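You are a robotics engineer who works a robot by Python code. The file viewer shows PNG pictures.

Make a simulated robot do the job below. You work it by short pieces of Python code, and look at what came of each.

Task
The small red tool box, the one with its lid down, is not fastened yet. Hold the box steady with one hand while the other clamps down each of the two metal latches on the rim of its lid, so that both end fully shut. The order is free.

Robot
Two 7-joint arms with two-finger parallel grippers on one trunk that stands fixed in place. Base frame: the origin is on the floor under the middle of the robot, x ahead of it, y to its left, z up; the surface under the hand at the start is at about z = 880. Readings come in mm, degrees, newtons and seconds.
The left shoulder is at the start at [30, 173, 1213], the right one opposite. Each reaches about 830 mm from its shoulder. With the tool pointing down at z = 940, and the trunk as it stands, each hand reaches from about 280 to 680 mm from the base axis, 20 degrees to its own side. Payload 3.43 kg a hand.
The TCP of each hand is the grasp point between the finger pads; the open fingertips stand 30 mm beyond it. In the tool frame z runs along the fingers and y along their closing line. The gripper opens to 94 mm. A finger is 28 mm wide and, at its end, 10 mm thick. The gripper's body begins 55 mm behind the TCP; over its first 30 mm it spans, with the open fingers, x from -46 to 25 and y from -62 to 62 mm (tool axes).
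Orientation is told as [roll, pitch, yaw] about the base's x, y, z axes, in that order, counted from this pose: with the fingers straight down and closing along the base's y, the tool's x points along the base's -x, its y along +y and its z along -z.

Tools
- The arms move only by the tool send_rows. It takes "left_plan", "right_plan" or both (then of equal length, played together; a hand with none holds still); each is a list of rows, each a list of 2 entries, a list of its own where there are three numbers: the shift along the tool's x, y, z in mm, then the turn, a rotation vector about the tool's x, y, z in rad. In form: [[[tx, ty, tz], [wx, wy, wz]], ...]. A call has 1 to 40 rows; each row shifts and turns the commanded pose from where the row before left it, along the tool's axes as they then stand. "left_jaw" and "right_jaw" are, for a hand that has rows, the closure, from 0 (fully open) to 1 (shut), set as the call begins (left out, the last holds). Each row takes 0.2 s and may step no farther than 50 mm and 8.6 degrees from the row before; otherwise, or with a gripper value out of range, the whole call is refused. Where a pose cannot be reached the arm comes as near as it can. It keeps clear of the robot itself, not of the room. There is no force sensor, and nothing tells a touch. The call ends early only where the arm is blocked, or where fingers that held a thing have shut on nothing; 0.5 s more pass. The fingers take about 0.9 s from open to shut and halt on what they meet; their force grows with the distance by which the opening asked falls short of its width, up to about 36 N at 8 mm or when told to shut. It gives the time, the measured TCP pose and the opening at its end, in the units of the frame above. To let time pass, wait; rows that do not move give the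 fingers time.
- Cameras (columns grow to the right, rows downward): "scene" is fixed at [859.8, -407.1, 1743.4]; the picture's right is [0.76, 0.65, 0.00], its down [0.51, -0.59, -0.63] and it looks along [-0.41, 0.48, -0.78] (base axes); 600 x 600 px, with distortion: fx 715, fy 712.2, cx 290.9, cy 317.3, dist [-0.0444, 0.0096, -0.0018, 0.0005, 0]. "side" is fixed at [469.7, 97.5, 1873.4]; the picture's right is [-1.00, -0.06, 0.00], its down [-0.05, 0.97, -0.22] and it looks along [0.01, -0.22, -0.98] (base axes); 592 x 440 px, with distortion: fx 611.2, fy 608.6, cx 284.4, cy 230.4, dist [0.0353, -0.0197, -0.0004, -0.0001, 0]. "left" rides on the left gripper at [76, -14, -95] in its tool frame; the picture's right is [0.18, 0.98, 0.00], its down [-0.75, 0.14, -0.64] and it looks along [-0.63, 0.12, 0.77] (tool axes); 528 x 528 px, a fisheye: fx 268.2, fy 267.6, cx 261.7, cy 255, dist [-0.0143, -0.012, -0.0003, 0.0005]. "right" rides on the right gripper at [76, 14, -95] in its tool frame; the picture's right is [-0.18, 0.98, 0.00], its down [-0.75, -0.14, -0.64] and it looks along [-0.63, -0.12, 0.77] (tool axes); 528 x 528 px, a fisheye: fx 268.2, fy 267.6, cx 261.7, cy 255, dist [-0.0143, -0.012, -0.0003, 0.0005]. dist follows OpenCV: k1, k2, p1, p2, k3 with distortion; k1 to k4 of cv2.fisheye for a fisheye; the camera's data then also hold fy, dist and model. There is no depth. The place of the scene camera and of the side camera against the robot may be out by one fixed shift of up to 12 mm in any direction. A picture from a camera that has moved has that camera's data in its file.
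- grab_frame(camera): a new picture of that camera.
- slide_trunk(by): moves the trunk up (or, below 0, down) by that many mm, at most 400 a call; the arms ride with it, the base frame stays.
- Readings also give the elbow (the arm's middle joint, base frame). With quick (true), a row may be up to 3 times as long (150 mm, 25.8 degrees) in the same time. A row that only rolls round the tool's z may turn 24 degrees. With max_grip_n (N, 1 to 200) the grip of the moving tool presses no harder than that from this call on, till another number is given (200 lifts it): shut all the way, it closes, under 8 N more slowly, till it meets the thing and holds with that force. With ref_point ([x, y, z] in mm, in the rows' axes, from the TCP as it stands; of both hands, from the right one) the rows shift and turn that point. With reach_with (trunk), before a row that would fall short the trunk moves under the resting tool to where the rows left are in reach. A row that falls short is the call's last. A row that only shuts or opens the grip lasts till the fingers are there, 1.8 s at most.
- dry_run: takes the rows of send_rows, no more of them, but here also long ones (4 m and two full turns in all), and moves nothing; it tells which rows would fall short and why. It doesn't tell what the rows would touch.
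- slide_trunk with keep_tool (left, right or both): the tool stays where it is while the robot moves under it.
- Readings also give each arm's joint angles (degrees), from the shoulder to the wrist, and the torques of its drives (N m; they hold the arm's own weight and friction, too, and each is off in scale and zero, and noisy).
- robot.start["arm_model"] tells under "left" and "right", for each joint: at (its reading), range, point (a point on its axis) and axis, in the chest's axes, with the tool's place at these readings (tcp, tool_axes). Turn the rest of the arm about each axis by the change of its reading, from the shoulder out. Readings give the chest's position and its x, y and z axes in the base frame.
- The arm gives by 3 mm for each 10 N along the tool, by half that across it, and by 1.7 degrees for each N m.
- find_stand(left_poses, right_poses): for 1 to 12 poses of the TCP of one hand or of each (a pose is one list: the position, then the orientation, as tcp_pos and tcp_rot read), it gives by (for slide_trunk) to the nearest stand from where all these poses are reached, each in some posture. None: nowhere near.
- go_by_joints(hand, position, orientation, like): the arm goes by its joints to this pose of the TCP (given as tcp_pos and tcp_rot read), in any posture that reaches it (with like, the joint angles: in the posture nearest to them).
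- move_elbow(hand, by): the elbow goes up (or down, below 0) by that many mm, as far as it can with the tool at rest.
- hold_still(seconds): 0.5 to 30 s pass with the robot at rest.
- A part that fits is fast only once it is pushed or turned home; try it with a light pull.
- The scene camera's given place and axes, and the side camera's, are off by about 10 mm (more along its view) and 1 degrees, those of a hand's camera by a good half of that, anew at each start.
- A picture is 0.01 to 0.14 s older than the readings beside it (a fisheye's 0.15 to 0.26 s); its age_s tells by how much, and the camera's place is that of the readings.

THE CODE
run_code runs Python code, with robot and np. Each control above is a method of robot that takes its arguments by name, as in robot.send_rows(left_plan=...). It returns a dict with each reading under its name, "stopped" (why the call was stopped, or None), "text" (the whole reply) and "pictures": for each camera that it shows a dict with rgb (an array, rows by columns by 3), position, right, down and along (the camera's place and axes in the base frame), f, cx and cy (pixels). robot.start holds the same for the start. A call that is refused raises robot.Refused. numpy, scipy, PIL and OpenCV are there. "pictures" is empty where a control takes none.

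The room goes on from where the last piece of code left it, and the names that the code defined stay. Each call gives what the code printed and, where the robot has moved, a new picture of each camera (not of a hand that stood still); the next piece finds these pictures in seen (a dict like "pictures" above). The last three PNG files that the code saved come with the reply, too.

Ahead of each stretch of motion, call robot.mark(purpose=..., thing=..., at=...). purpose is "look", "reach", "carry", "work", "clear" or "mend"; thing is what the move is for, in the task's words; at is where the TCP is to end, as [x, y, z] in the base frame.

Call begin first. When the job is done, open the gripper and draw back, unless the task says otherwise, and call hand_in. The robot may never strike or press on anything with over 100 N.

Request:
begin()

```text
The code runs in /workdir/runs/start0.
clock: 0.0
left_tcp_pos: [400.3, 156.1, 1247.1]
left_tcp_rot: [0.0, 0.0, 0.0]
left_gripper_width: 94.2
left_joint angles: [-11.5, 11.2, 3.9, 103.2, -21.1, 72.4, 23.0]
left_joint torques: [-3.39, -8.63, 2.51, -5.49, 0.08, -0.03, -0.02]
left_elbow: [125.2, 259.2, 1512.1]
right_tcp_pos: [496.6, -315.4, 1231.5]
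right_tcp_rot: [0.0, -0.1, 0.0]
right_gripper_width: 94.0
right_joint angles: [4.7, 25.5, -3.1, 74.6, -18.9, 77.9, -3.9]
right_joint torques: [-2.9, -11.71, 2.83, -5.94, 0.06, 0.06, 0.13]
right_elbow: [201.5, -284.9, 1467.2]
trunk travel left (down, up): [-329.0, 81.0]
chest position: [-0.9, -0.4, 1213.1]
chest axes: [[1.0, 0.0, 0.0], [0.0, 1.0, 0.0], [0.0, 0.0, 1.0]]
at 0 s; pictures: scene, right, left, side
```

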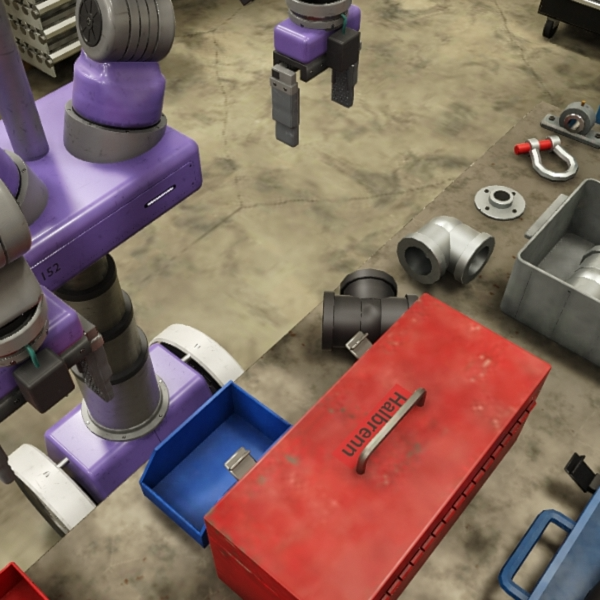

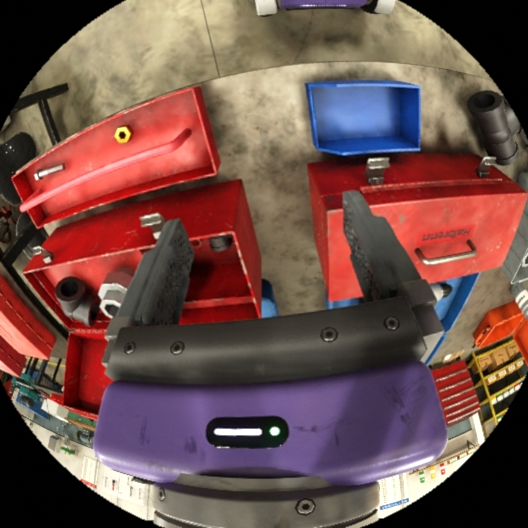

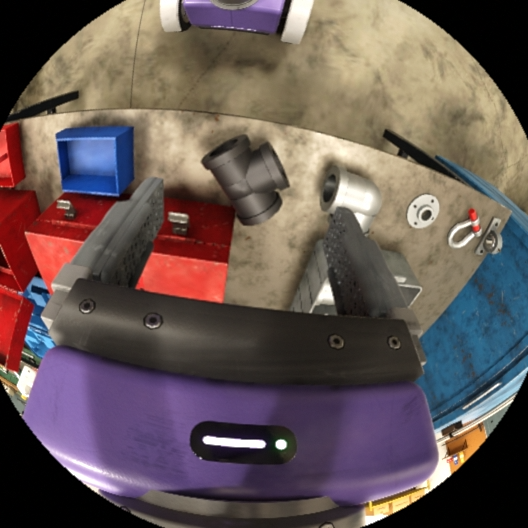

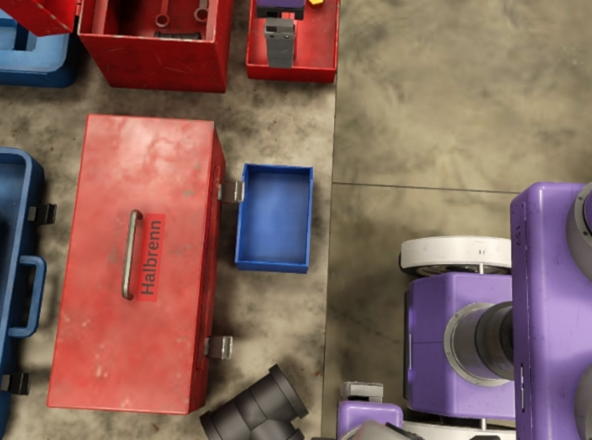

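```python
import cv2, json
from PIL import Image
S=robot.start
print(S.keys())
print(S['arm_model'])
P=S['pictures']
for k,v in P.items():
    print(k,{a:b for a,b in v.items() if a!='rgb'})
def crop(p,box,sc,name):
    im=Image.fromarray(p['rgb']).crop(box); im=im.resize((im.width*sc,im.height*sc),Image.BICUBIC); im.save(name)
crop(P['scene'],(200,310,400,510),5,'a.png')
crop(P['side'],(170,160,290,380),5,'b.png')
crop(P['right'],(330,130,528,250),5,'c.png')
```

```text
dict_keys(['stopped', 'text', 'clock', 'left_tcp_pos', 'left_tcp_rot', 'left_gripper_width', 'left_joint angles', 'left_joint torques', 'left_elbow', 'right_tcp_pos', 'right_tcp_rot', 'right_gripper_width', 'right_joint angles', 'right_joint torques', 'right_elbow', 'trunk travel left (down, up)', 'chest position', 'chest axes', 'pictures', 'arm_model'])
{'left': {'at': [-11.51, 11.18, 3.88, 103.19, -21.1, 72.36, 22.99], 'range': [[-129.0, 129.0], [-84.0, 118.0], [-147.0, 147.0], [2.0, 147.0], [-164.0, 164.0], [-115.0, 115.0], [-172.0, 172.0]], 'point': [[30.0, 119.2, -148.5], [30.0, 173.4, 0.0], [48.4, 202.5, 90.4], [124.8, 259.1, 298.1], [222.6, 231.5, 300.8], [400.1, 156.1, 239.5], [400.1, 156.1, 169.5]], 'axis': [[0.0, 0.3429, 0.9394], [0.1995, 0.9205, -0.336], [-0.19, -0.3001, -0.9348], [0.2641, 0.9014, -0.343], [-0.8773, 0.3723, 0.3029], [0.3907, 0.9205, 0.0], [-0.0001, 0.0, 1.0]], 'slides': [False, False, False, False, False, False, False], 'tcp': [400.1, 156.1, 34.5], 'tool_axes': [[-1.0, 0.0001, -0.0001], [0.0001, 1.0, 0.0], [0.0001, 0.0, -1.0]]}, 'right': {'at': [4.71, 25.54, -3.14, 74.57, -18.94, 77.88, -3.85], 'range': [[-129.0, 129.0], [-84.0, 118.0], [-147.0, 147.0], [2.0, 147.0], [-164.0, 164.0], [-115.0, 115.0], [-172.0, 172.0]], 'point': [[30.0, -119.2, -148.5], [30.0, -173.4, 0.0], [71.6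, -206.6, 80.8], [200.3, -283.0, 253.4], [299.4, -301.1, 266.3], [496.8, -314.3, 223.8], [496.8, -314.3, 153.8]], 'axis': [[0.0, 0.3429, -0.9394], [0.0821, 0.9362, 0.3417], [0.4297, -0.3426, 0.8354], [0.1312, 0.9391, 0.3177], [0.9755, -0.0653, -0.21], [0.0668, 0.9978, 0.0004], [0.0001, 0.0004, -1.0]], 'slides': [False, False, False, False, False, False, False], 'tcp': [496.8, -314.3, 18.8], 'tool_axes': [[-1.0, -0.0003, -0.0001], [-0.0003, 1.0, 0.0003], [0.0001, 0.0004, -1.0]]}}
scene {'position': array([ 859.8, -407.1, 1743.4]), 'right': array([0.7585, 0.6517, 0.    ]), 'down': array([ 0.5051, -0.5879, -0.6319]), 'along': array([-0.4118,  0.4793, -0.7751]), 'f': 715.0, 'cx': 290.9, 'cy': 317.3, 'fy': 712.2, 'dist': array([-0.0444,  0.0096, -0.0018,  0.0005,  0.    ]), 'model': 'radial', 'age_s': 0.081}
right {'position': array([ 420.5, -300.3, 1328. ]), 'right': array([1.845e-01, 9.829e-01, 7.000e-04]), 'down': array([ 0.7527, -0.1417,  0.6429]), 'along': array([ 0.632 , -0.1181, -0.7659]), 'f': 268.2, 'cx': 261.7, 'cy': 255.0, 'fy': 267.6, 'dist': array([-0.0143, -0.012 , -0.0003,  0.0005]), 'model': 'fisheye', 'age_s': 0.238}
left {'position': array([ 324.1,  141.9, 1342.1]), 'right': array([-1.842e-01,  9.829e-01,  2.000e-04]), 'down': array([0.7538, 0.1411, 0.6418]), 'along': array([ 0.6308,  0.1183, -0.7669]), 'f': 268.2, 'cx': 261.7, 'cy': 255.0, 'fy': 267.6, 'dist': array([-0.0143, -0.012 , -0.0003,  0.0005]), 'model': 'fisheye', 'age_s': 0.167}
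side {'position': array([ 469.7,   97.5, 1873.4]), 'right': array([-0.9984, -0.0561,  0.    ]), 'down': array([-0.0547,  0.9735, -0.2219]), 'along': array([ 0.0124, -0.2215, -0.9751]), 'f': 611.2, 'cx': 284.4, 'cy': 230.4, 'fy': 608.6, 'dist': array([ 0.0353, -0.0197, -0.0004, -0.0001,  0.    ]), 'model': 'radial', 'age_s': 0.076}
at 0 s; pictures: a.png, b.png, c.png
```

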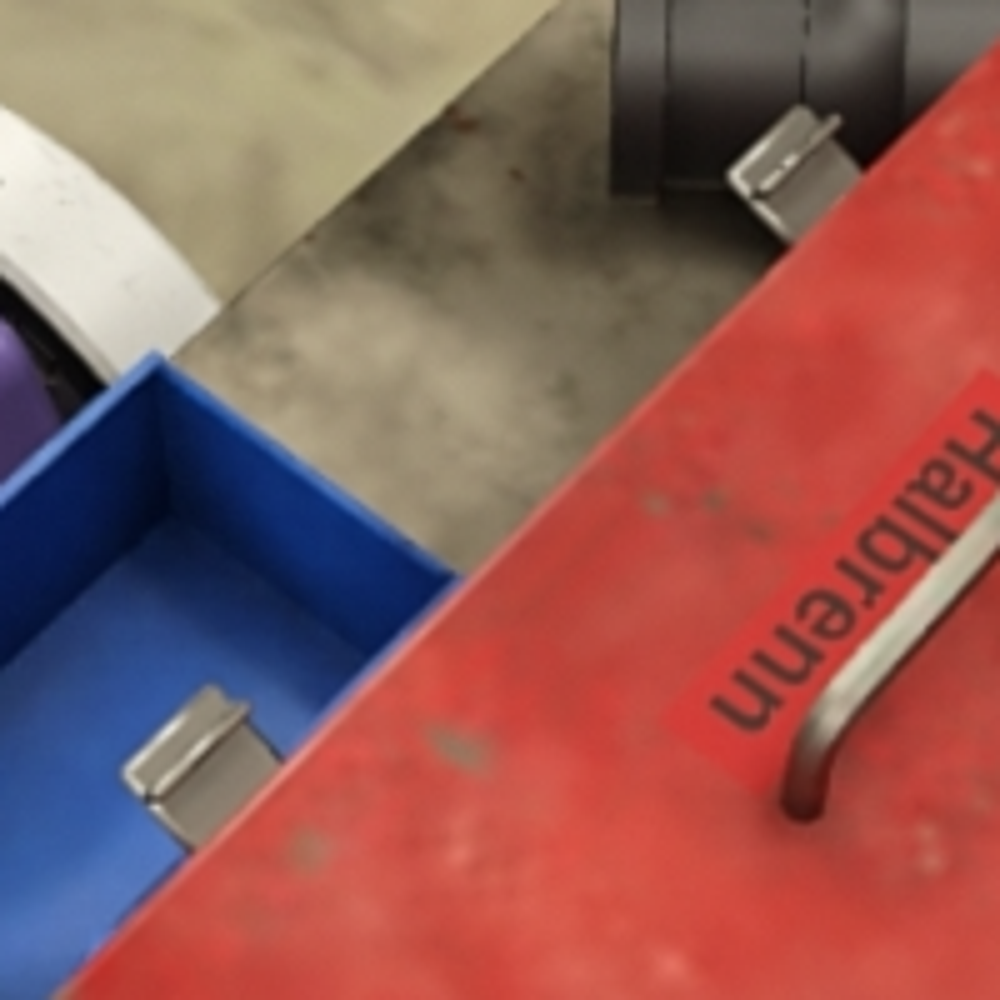

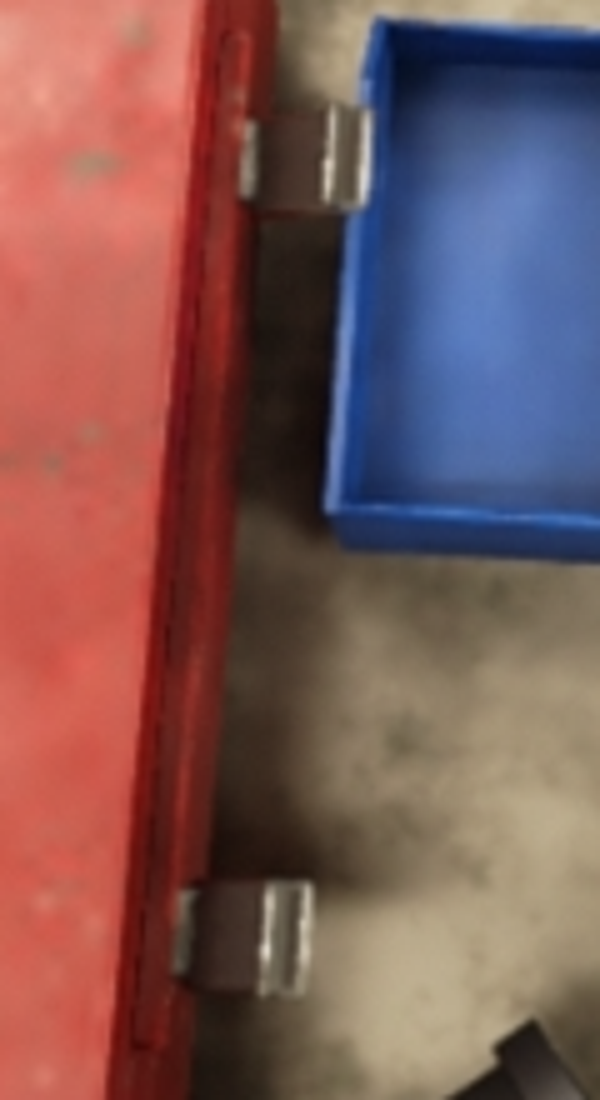

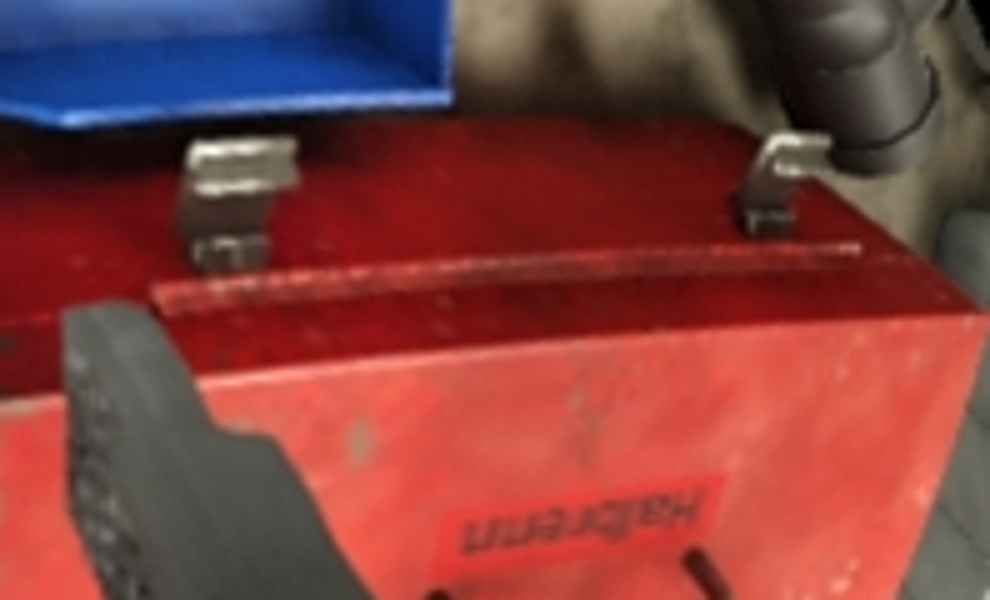

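```python
def grid(p,box,sc,name,step=10):
    im=Image.fromarray(p['rgb']).crop(box); im=im.resize((im.width*sc,im.height*sc),Image.BICUBIC)
    a=np.array(im)
    for u in range((box[0]//step+1)*step,box[2],step):
        x=int((u-box[0]+0.5)*sc); cv2.line(a,(x,0),(x,8),(255,255,0),1); cv2.putText(a,str(u),(x-12,20),0,0.4,(255,255,0),1)
    for v in range((box[1]//step+1)*step,box[3],step):
        y=int((v-box[1]+0.5)*sc); cv2.line(a,(0,y),(8,y),(255,255,0),1); cv2.putText(a,str(v),(10,y+4),0,0.4,(255,255,0),1)
    Image.fromarray(a).save(name)
grid(P['left'],(140,190,240,260),10,'a.png')
grid(P['right'],(350,140,420,210),12,'b.png')
grid(P['left'],(30,180,110,250),12,'c.png')
```

```text
at 0 s; pictures: a.png, b.png, c.png
```

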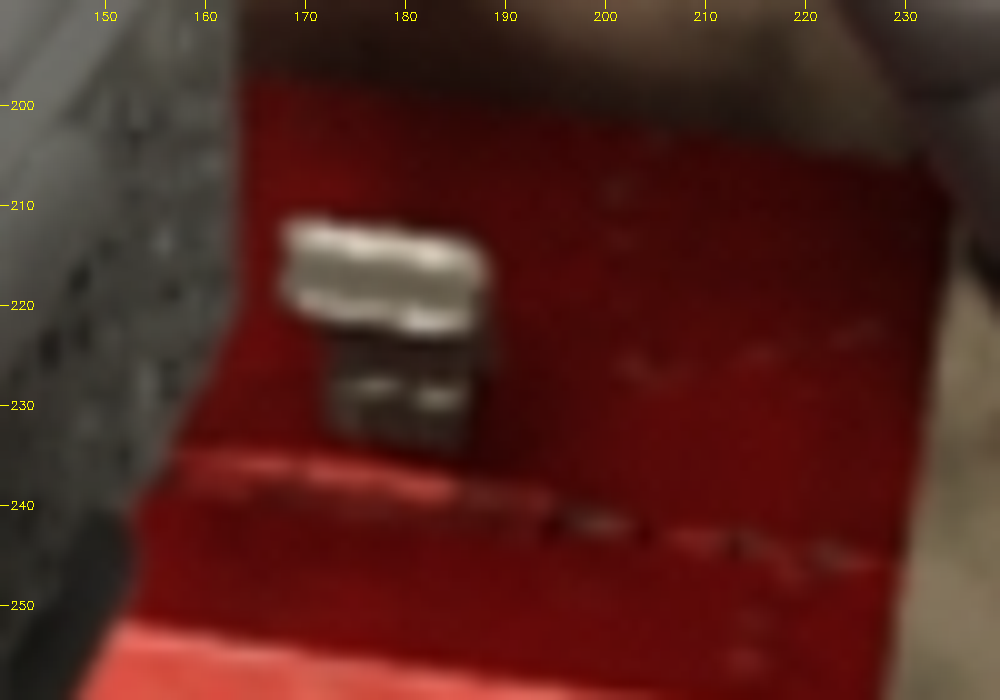

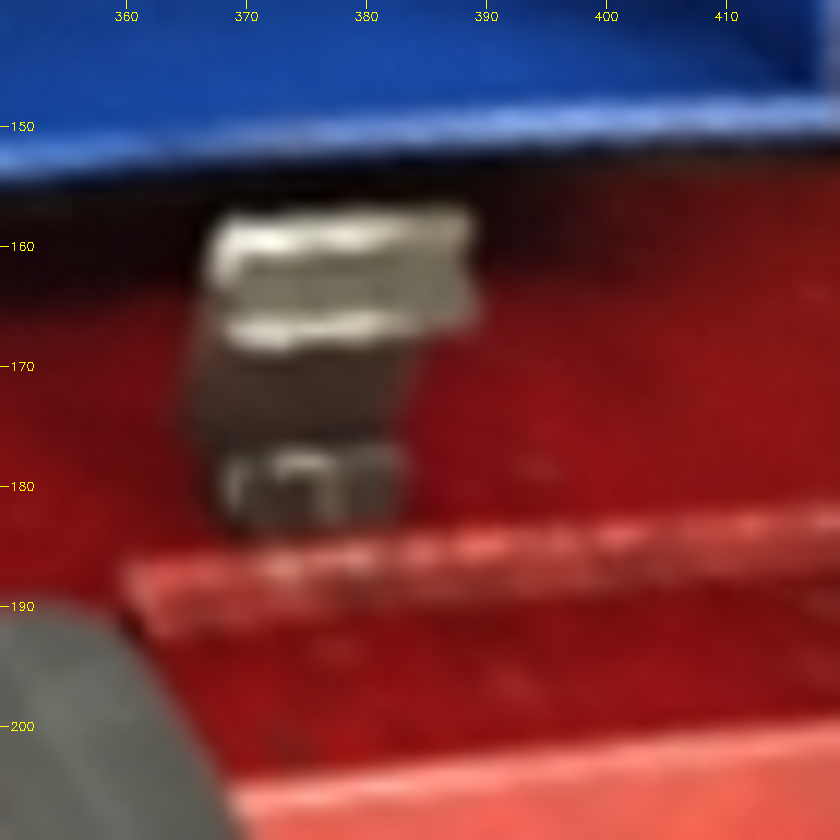

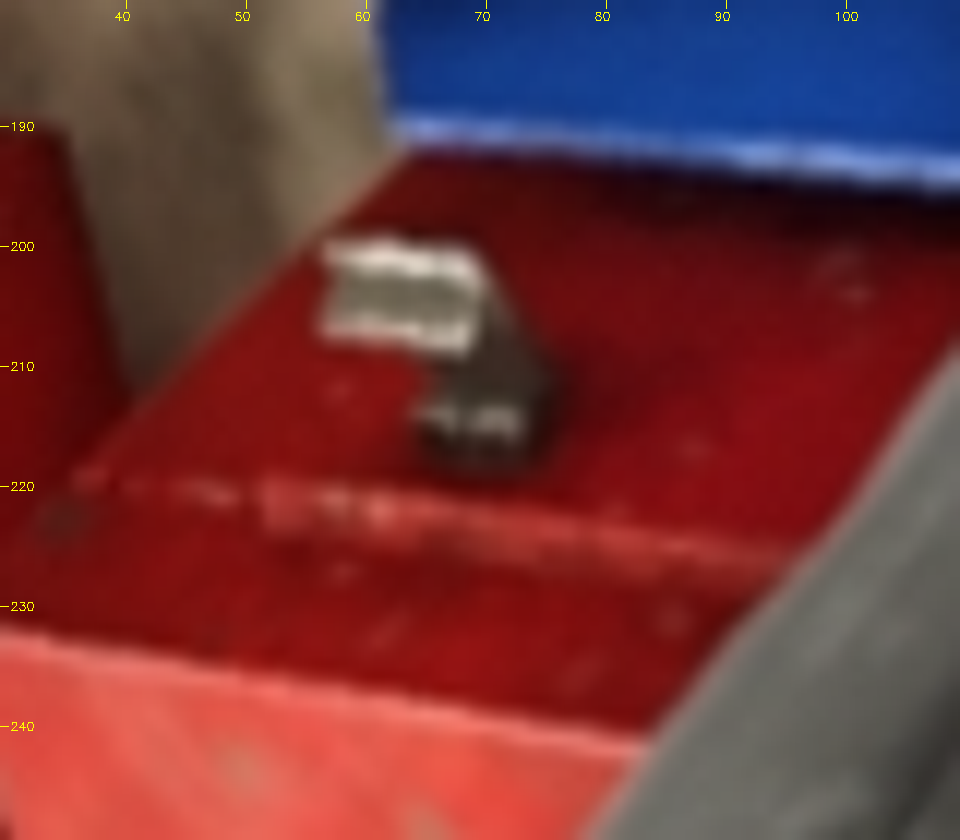

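```python
grid(P['side'],(195,165,265,225),14,'a.png')
grid(P['scene'],(215,435,275,495),14,'b.png')
grid(P['scene'],(335,320,395,380),14,'c.png')
```

```text
at 0 s; pictures: a.png, b.png, c.png
```

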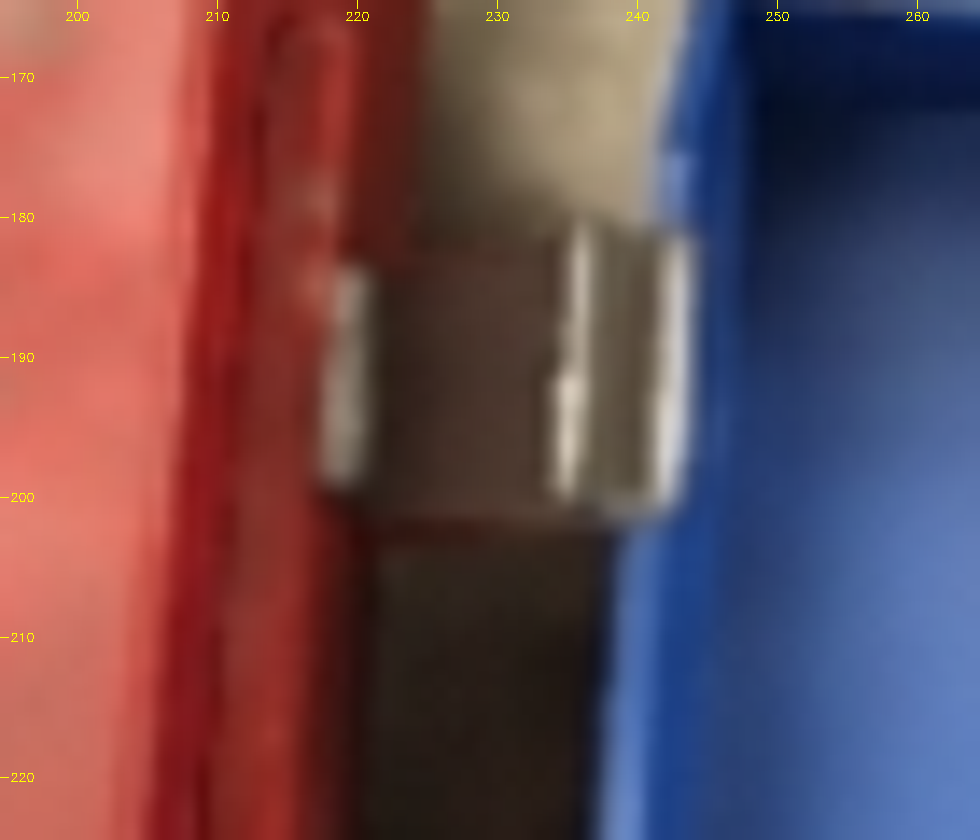

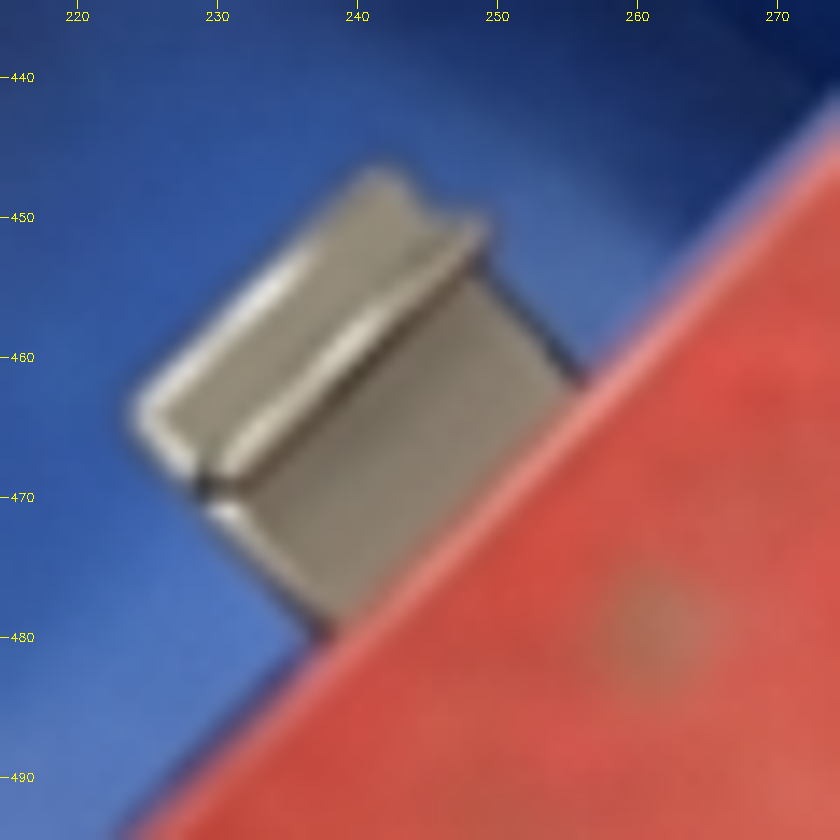

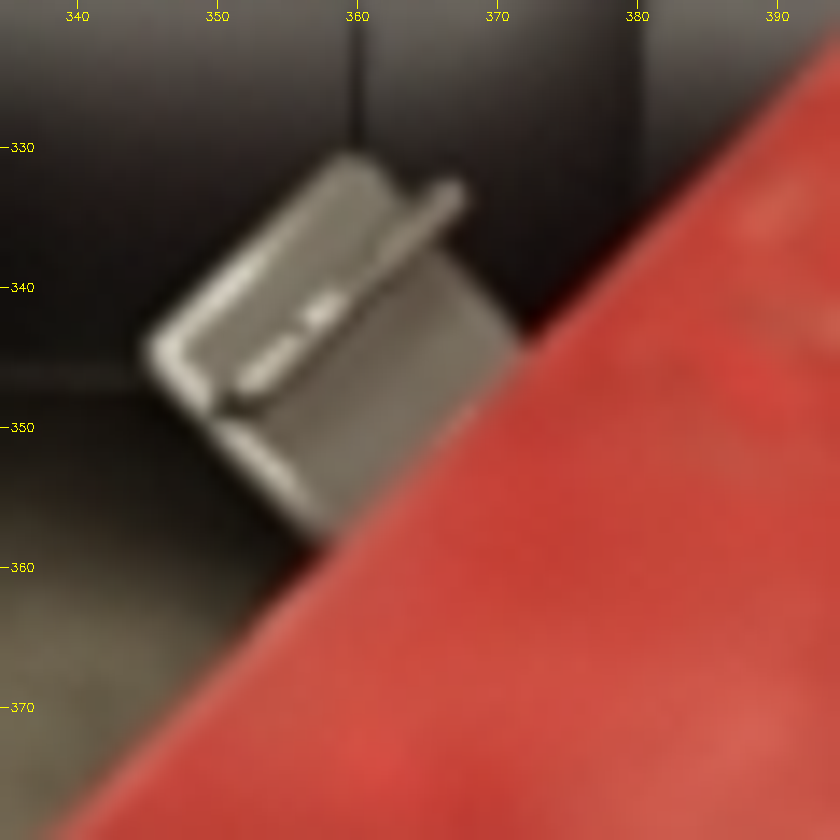

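```python
grid(P['side'],(30,100,330,430),3,'a.png',20)
grid(P['scene'],(180,270,570,600),3,'b.png',20)
grid(P['right'],(290,130,528,320),5,'c.png',20)
```

```text
at 0 s; pictures: a.png, b.png, c.png
```

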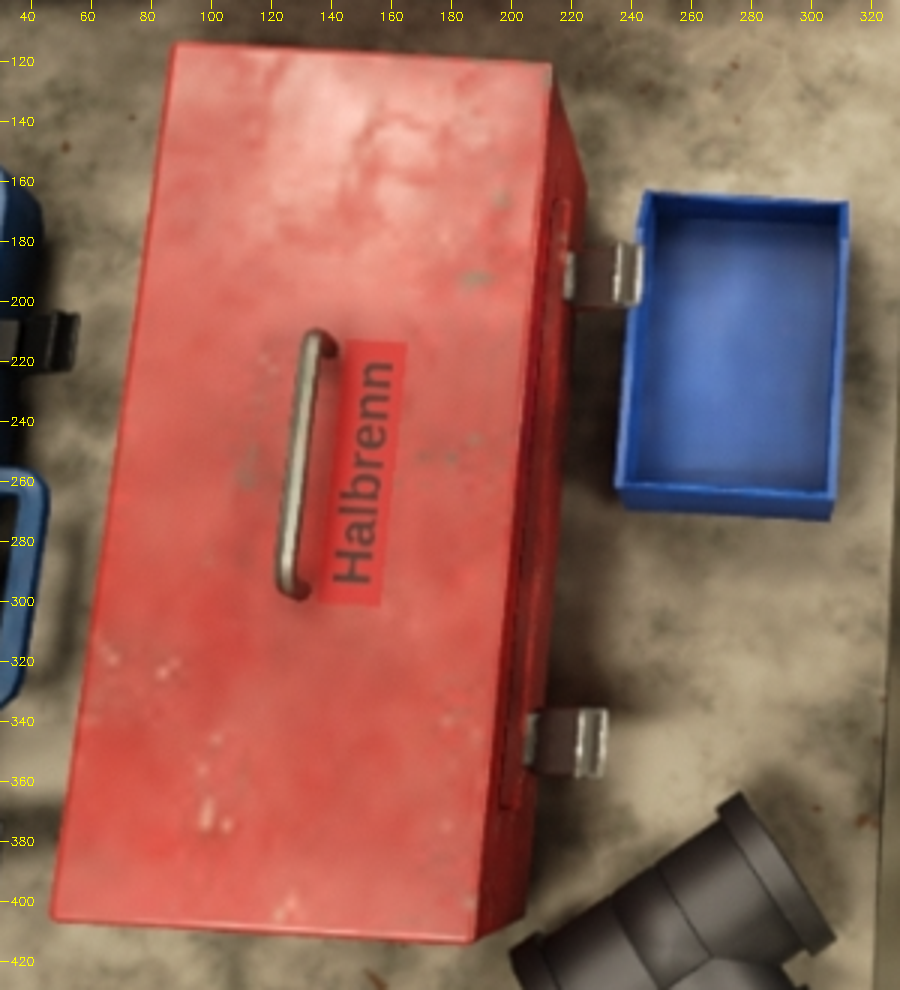

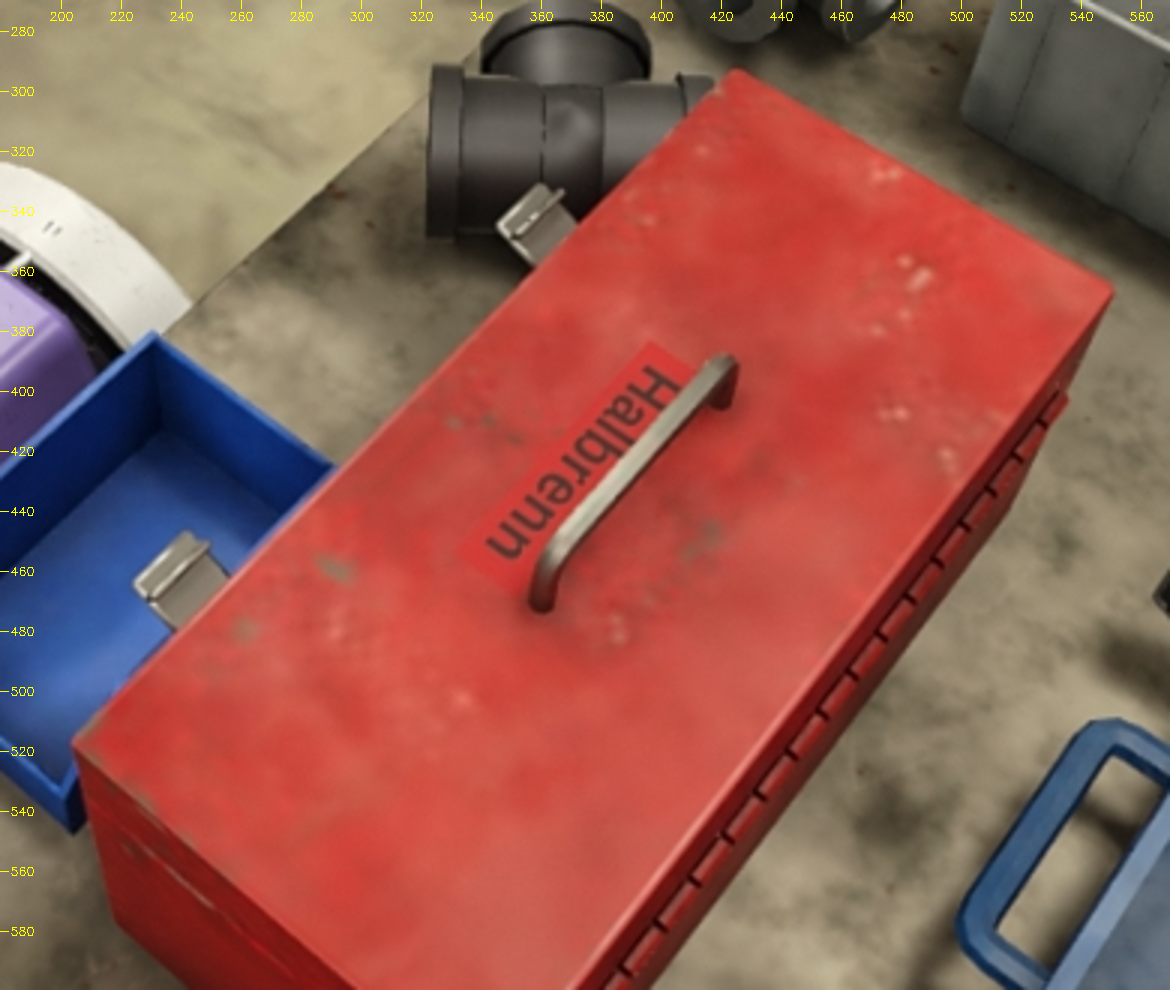

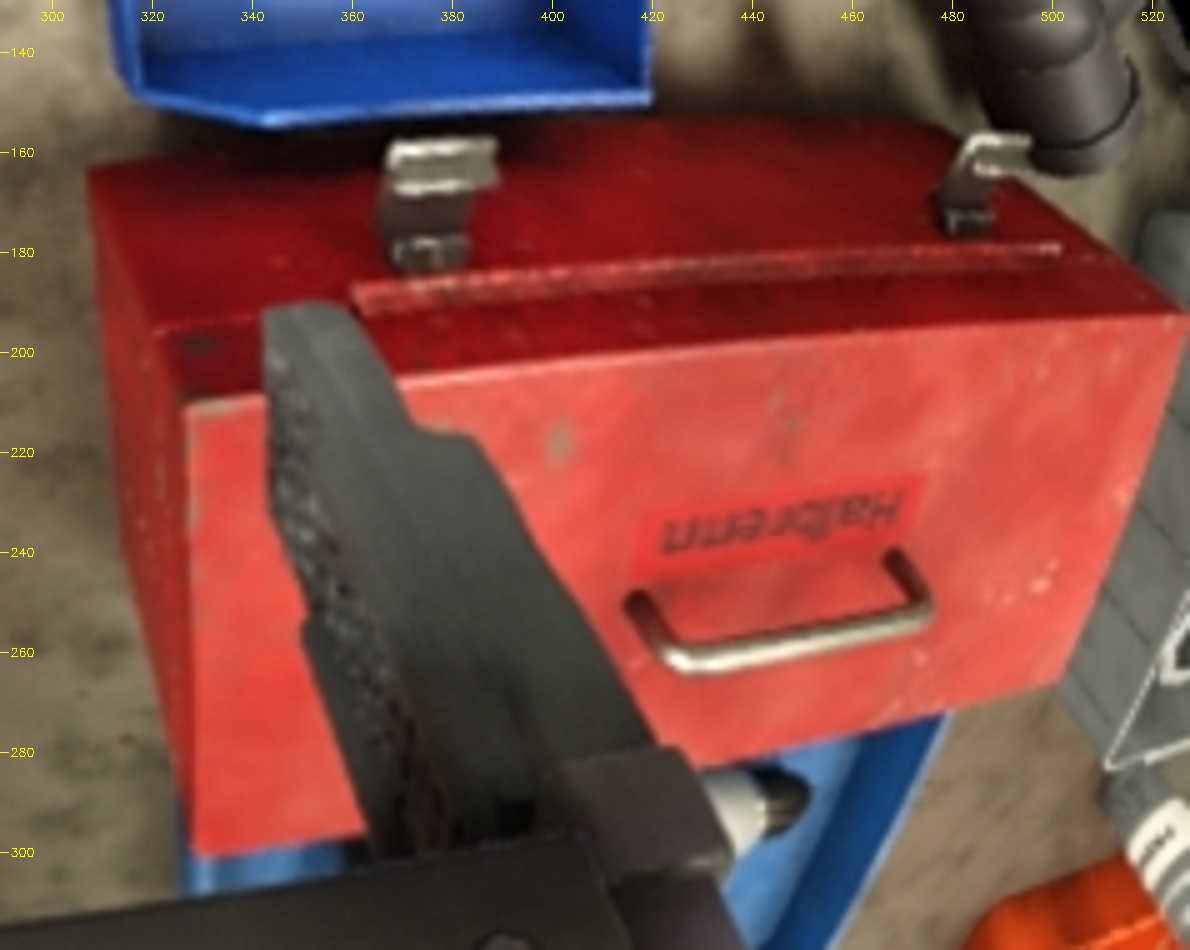

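```python
grid(P['left'],(10,110,300,320),4,'a.png',20)
grid(P['side'],(185,320,255,380),14,'b.png')
grid(P['right'],(465,140,528,210),14,'c.png')
```

```text
at 0 s; pictures: a.png, b.png, c.png
```

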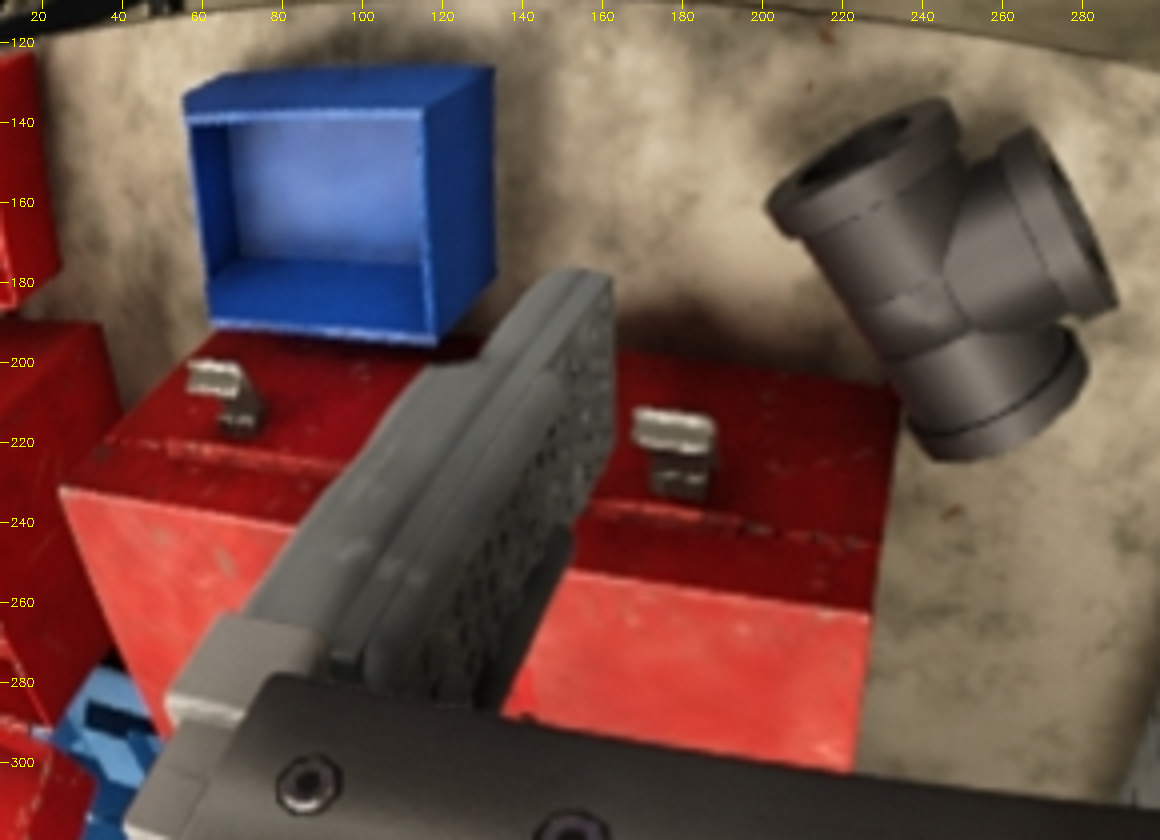

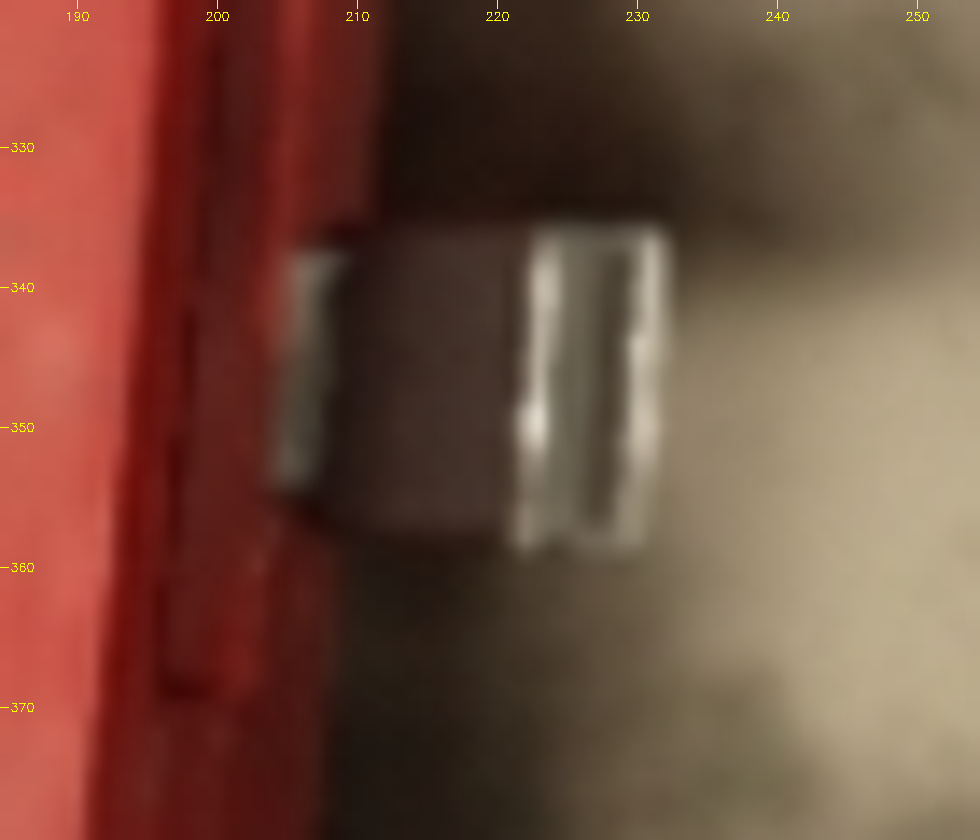

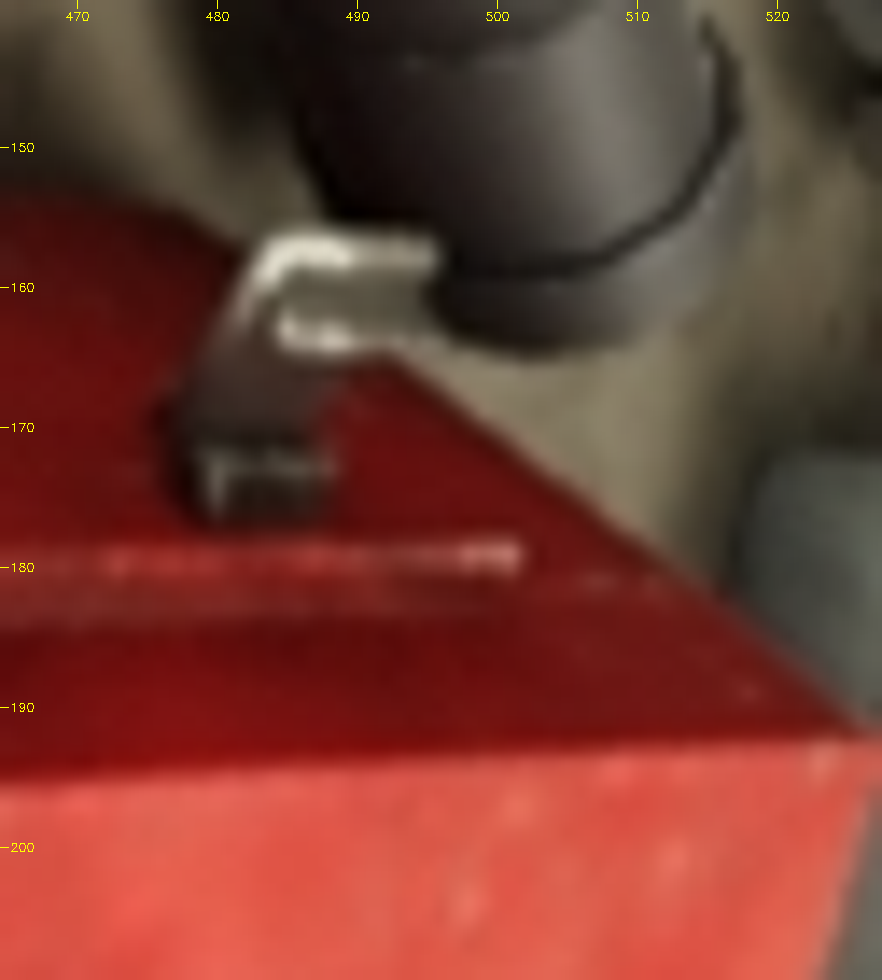

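```python
from scipy.spatial.transform import Rotation as Rot
from scipy.optimize import least_squares
def camR(p): 
    M=np.array([p['right'],p['down'],p['along']]); u,s,vt=np.linalg.svd(M); return u@vt
def proj(p,X,d=None):
    X=np.atleast_2d(np.array(X,float)); R=camR(p); Xc=(X-p['position'])@R.T
    if d is not None: Xc=Rot.from_rotvec(d[3:]).apply(Xc-d[:3])
    k=p['dist']
    if p['model']=='fisheye':
        r=np.hypot(Xc[:,0],Xc[:,1])+1e-12; th=np.arctan2(r,Xc[:,2]); td=th*(1+k[0]*th**2+k[1]*th**4+k[2]*th**6+k[3]*th**8)
        x=Xc[:,0]/r*td; y=Xc[:,1]/r*td
    else:
        a=Xc[:,0]/Xc[:,2]; b=Xc[:,1]/Xc[:,2]; r2=a*a+b*b; g=1+k[0]*r2+k[1]*r2**2+k[4]*r2**3
        x=a*g+2*k[2]*a*b+k[3]*(r2+2*a*a); y=b*g+k[2]*(r2+2*b*b)+2*k[3]*a*b
    return np.stack([p['f']*x+p['cx'],p['fy']*y+p['cy']],1)
obs={
'NR':{'side':(213.2,120.6),'scene':(203.7,517),'right':(326.8,210.5),'left':(24.3,231.3)},
'NL':{'side':(187.3,413.5),'scene':(425,292.3),'right':(527.5,192.3),'left':(226.7,263)},
'FL':{'side':(46.3,405.7),'scene':(550.7,366),'right':(501.5,266)},
'FR':{'side':(87.3,113.5),'right':(328,300.7)},
'hR':{'side':(138.5,215.5),'scene':(360,470.5),'right':(417,250)},
'hL':{'side':(129,296.5),'scene':(419.5,402.5),'right':(468.5,241)},
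'BNR':{'side':(225,163),'right':(307,163.5)},
'BNL':{'side':(204,404.5),'left':(234.5,206.5),'right':(476,154)},
'binFLtop':{'side':(234.7,262),'left':(118.5,195.5),'right':(419.7,149.7)},
'binNLtop':{'side':(307.7,265.5),'left':(115.3,136.7),'scene':(230.7,380)},
'rTipR':{'side':(243.3,181.5),'scene':(241.5,446.5)},
'rTipC':{'side':(242.7,191),'scene':(233,455.5),'right':(378,158.7),'left':(62.8,200.8)},
'rHookC':{'side':(235.3,190.3),'scene':(239.7,459),'right':(378.5,166.5),'left':(62.3,207.2)},
'lTipC':{'side':(230.5,347.3),'scene':(352.7,337.8),'right':(489.3,157.2),'left':(178,213.8)},
'lHookC':{'side':(222.8,347.3),'scene':(359.5,340),'right':(490.5,163.5),'left':(177.7,220.7)},
'rBrC':{'side':(219.7,191.4),'right':(375.7,178),'left':(68.5,214.3)},
'lBrC':{'side':(206.7,346),'right':(483.7,172.7),'left':(179.5,228.7)},
'ledgeR':{'side':(219,166.5),'right':(360,187.5),'left':(51.5,220.5)},
'ledgeL':{'side':(202,369.3),'right':(501.7,179),'left':(194.5,239.5)},
'spot':{'side':(188,192.5),'scene':(291,459),'right':(401.5,218),'left':(65.5,250)},
}
del obs['rTipR']
cams=['scene','side','left','right']; names=list(obs)
def res(x):
    D={c:x[6*i:6*i+6] for i,c in enumerate(cams)}; X=x[24:].reshape(-1,3); r=[]
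    for n,Xi in zip(names,X):
        for c,uv in obs[n].items(): r+=list((proj(P[c],Xi,D[c])[0]-uv)/0.6)
    for c in cams:
        s=1 if c in('scene','side') else 0.45
        r+=list(D[c][:3]/(8*s))+list(D[c][3:]/(np.radians(0.7)*s))
    Z=dict(zip(names,X))
    r+=[(Z[k][2]-Z['NR'][2])/0.5 for k in('NL','FL','FR','spot')]+[(Z['BNR'][2]-Z['BNL'][2])/1]
    r+=list((Z['NR']-Z['BNR'])[:2])+list((Z['NL']-Z['BNL'])[:2])
    return np.array(r)
x0=np.r_[np.zeros(24),np.tile([600,-50,1000],len(names))]
sol=least_squares(res,x0,loss='soft_l1',x_scale='jac')
D={c:sol.x[6*i:6*i+6] for i,c in enumerate(cams)}; Z=dict(zip(names,sol.x[24:].reshape(-1,3)))
np.set_printoptions(precision=1,suppress=True,linewidth=150)
for c in cams: print(c,D[c][:3],np.degrees(D[c][3:]))
for n in names: print(n,Z[n],{c:(proj(P[c],Z[n],D[c])[0]-uv).round(1).tolist() for c,uv in obs[n].items()})
```

```text
scene [-5.9  9.   1. ] [ 0.3  0.2 -0.1]
side [-4.1 -4.1 19.9] [-0.2  0.1  0. ]
left [4.9 2.3 1.3] [-0.  -0.4  0. ]
right [-1.5 -0.4 -4.4] [-0.1  0.   0.1]
NR [ 596.7 -251.8 1044.2] {'side': [-0.2, 0.6], 'scene': [-0.3, -0.2], 'right': [-0.1, 0.2], 'left': [-0.0, 0.4]}
NL [ 596.5  147.8 1044. ] {'side': [-0.3, -0.3], 'scene': [-0.4, -0.1], 'right': [-0.1, 0.1], 'left': [0.0, 0.4]}
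FL [ 775.5  148.1 1044.2] {'side': [-0.2, 0.1], 'scene': [-0.2, -0.0], 'right': [-0.2, -0.2]}
FR [ 775.2 -253.3 1044. ] {'side': [0.3, -0.2], 'right': [0.3, 0.6]}
hR [ 686.4 -107.1 1045.8] {'side': [0.0, 0.2], 'scene': [-0.1, -0.1], 'right': [-0.2, 0.2]}
hL [ 686.3    4.2 1045.9] {'side': [0.2, 0.2], 'scene': [-0.0, 0.1], 'right': [-0.1, 0.4]}
BNR [ 597.  -251.4  869.7] {'side': [-0.2, -0.6], 'right': [0.1, -0.8]}
BNL [597.3 146.6 869.8] {'side': [0.2, 0.4], 'left': [0.1, -0.3], 'right': [0.1, 0.2]}
binFLtop [559.6 -66.9 948.4] {'side': [0.2, 0.1], 'left': [-0.0, -0.0], 'right': [-0.1, 0.3]}
binNLtop [449.9 -68.3 944.9] {'side': [-0.0, 0.1], 'left': [0.1, 0.2], 'scene': [-0.2, 0.0]}
rTipC [ 551.7 -164.9  996.8] {'side': [-0.1, -0.0], 'scene': [0.2, -0.1], 'right': [-0.2, -0.2], 'left': [-0.2, 0.0]}
rHookC [ 562.2 -164.8 1000.8] {'side': [-0.1, -0.5], 'scene': [0.0, 0.1], 'right': [0.4, -0.1], 'left': [0.2, -0.2]}
lTipC [552.   60.7 996.1] {'side': [0.1, -0.2], 'scene': [0.4, 0.1], 'right': [0.2, -0.2], 'left': [-0.1, -0.1]}
lHookC [ 562.2   61.4 1000. ] {'side': [0.1, -0.2], 'scene': [0.5, -0.2], 'right': [-0.2, -0.1], 'left': [-0.1, -0.1]}
rBrC [ 585.9 -164.6  988.4] {'side': [0.1, 0.1], 'right': [-0.1, 0.1], 'left': [-0.0, 0.1]}
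lBrC [586.4  61.  987.2] {'side': [-0.2, 0.2], 'right': [0.1, -0.1], 'left': [-0.3, -0.2]}
ledgeR [ 587.8 -196.2 1009.5] {'side': [-0.2, 0.1], 'right': [0.1, 0.1], 'left': [-0.3, -0.5]}
ledgeL [ 586.8   92.3 1010.5] {'side': [0.0, -0.3], 'right': [0.0, -0.2], 'left': [0.3, 0.2]}
spot [ 622.1 -144.2 1044.6] {'side': [0.2, 0.1], 'scene': [0.1, 0.5], 'right': [-0.1, -0.3], 'left': [0.6, -0.1]}
at 0 s; pictures: none, as the robot has not moved
```

```python
R0=np.diag([-1.,1,-1])
def rot2R(r): return Rot.from_euler('xyz',r,degrees=True).as_matrix()@R0
def R2rot(R): return Rot.from_matrix(R@R0.T).as_euler('xyz',degrees=True)
def pose(r,h): return np.array(r[h+'_tcp_pos'],float),rot2R(r[h+'_tcp_rot'])
def boxedges(lo,hi):
    import itertools
    V=[np.array(v,float) for v in itertools.product(*zip(lo,hi))]
    return [(a,b) for i,a in enumerate(V) for b in V[i+1:] if (np.abs(a-b)>1e-9).sum()==1]
def fingers(r,h):
    p,R=pose(r,h); w=r[h+'_gripper_width']/2; E=[]
    for s in(1,-1): E+=boxedges([-14,s*w,-55],[14,s*(w+10),30])
    return [(p+R@a,p+R@b) for a,b in E]
def overlay(p,d,E,box,sc,name,step=10):
    grid(p,box,sc,name,step); a=np.array(Image.open(name))
    for A,B in E:
        uv=proj(p,np.linspace(A,B,12),d); q=((uv-np.array(box[:2])+0.5)*sc).astype(np.int32)
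        cv2.polylines(a,[q],False,(0,255,0),1,cv2.LINE_AA)
    Image.fromarray(a).save(name)
overlay(P['scene'],D['scene'],fingers(S,'left'),(250,10,380,160),7,'a.png')
overlay(P['side'],D['side'],fingers(S,'right'),(240,0,330,90),10,'b.png')
overlay(P['right'],D['right'],fingers(S,'right'),(100,160,450,350),3,'c.png',20)
```

```text
at 0 s; pictures: a.png, b.png, c.png
```

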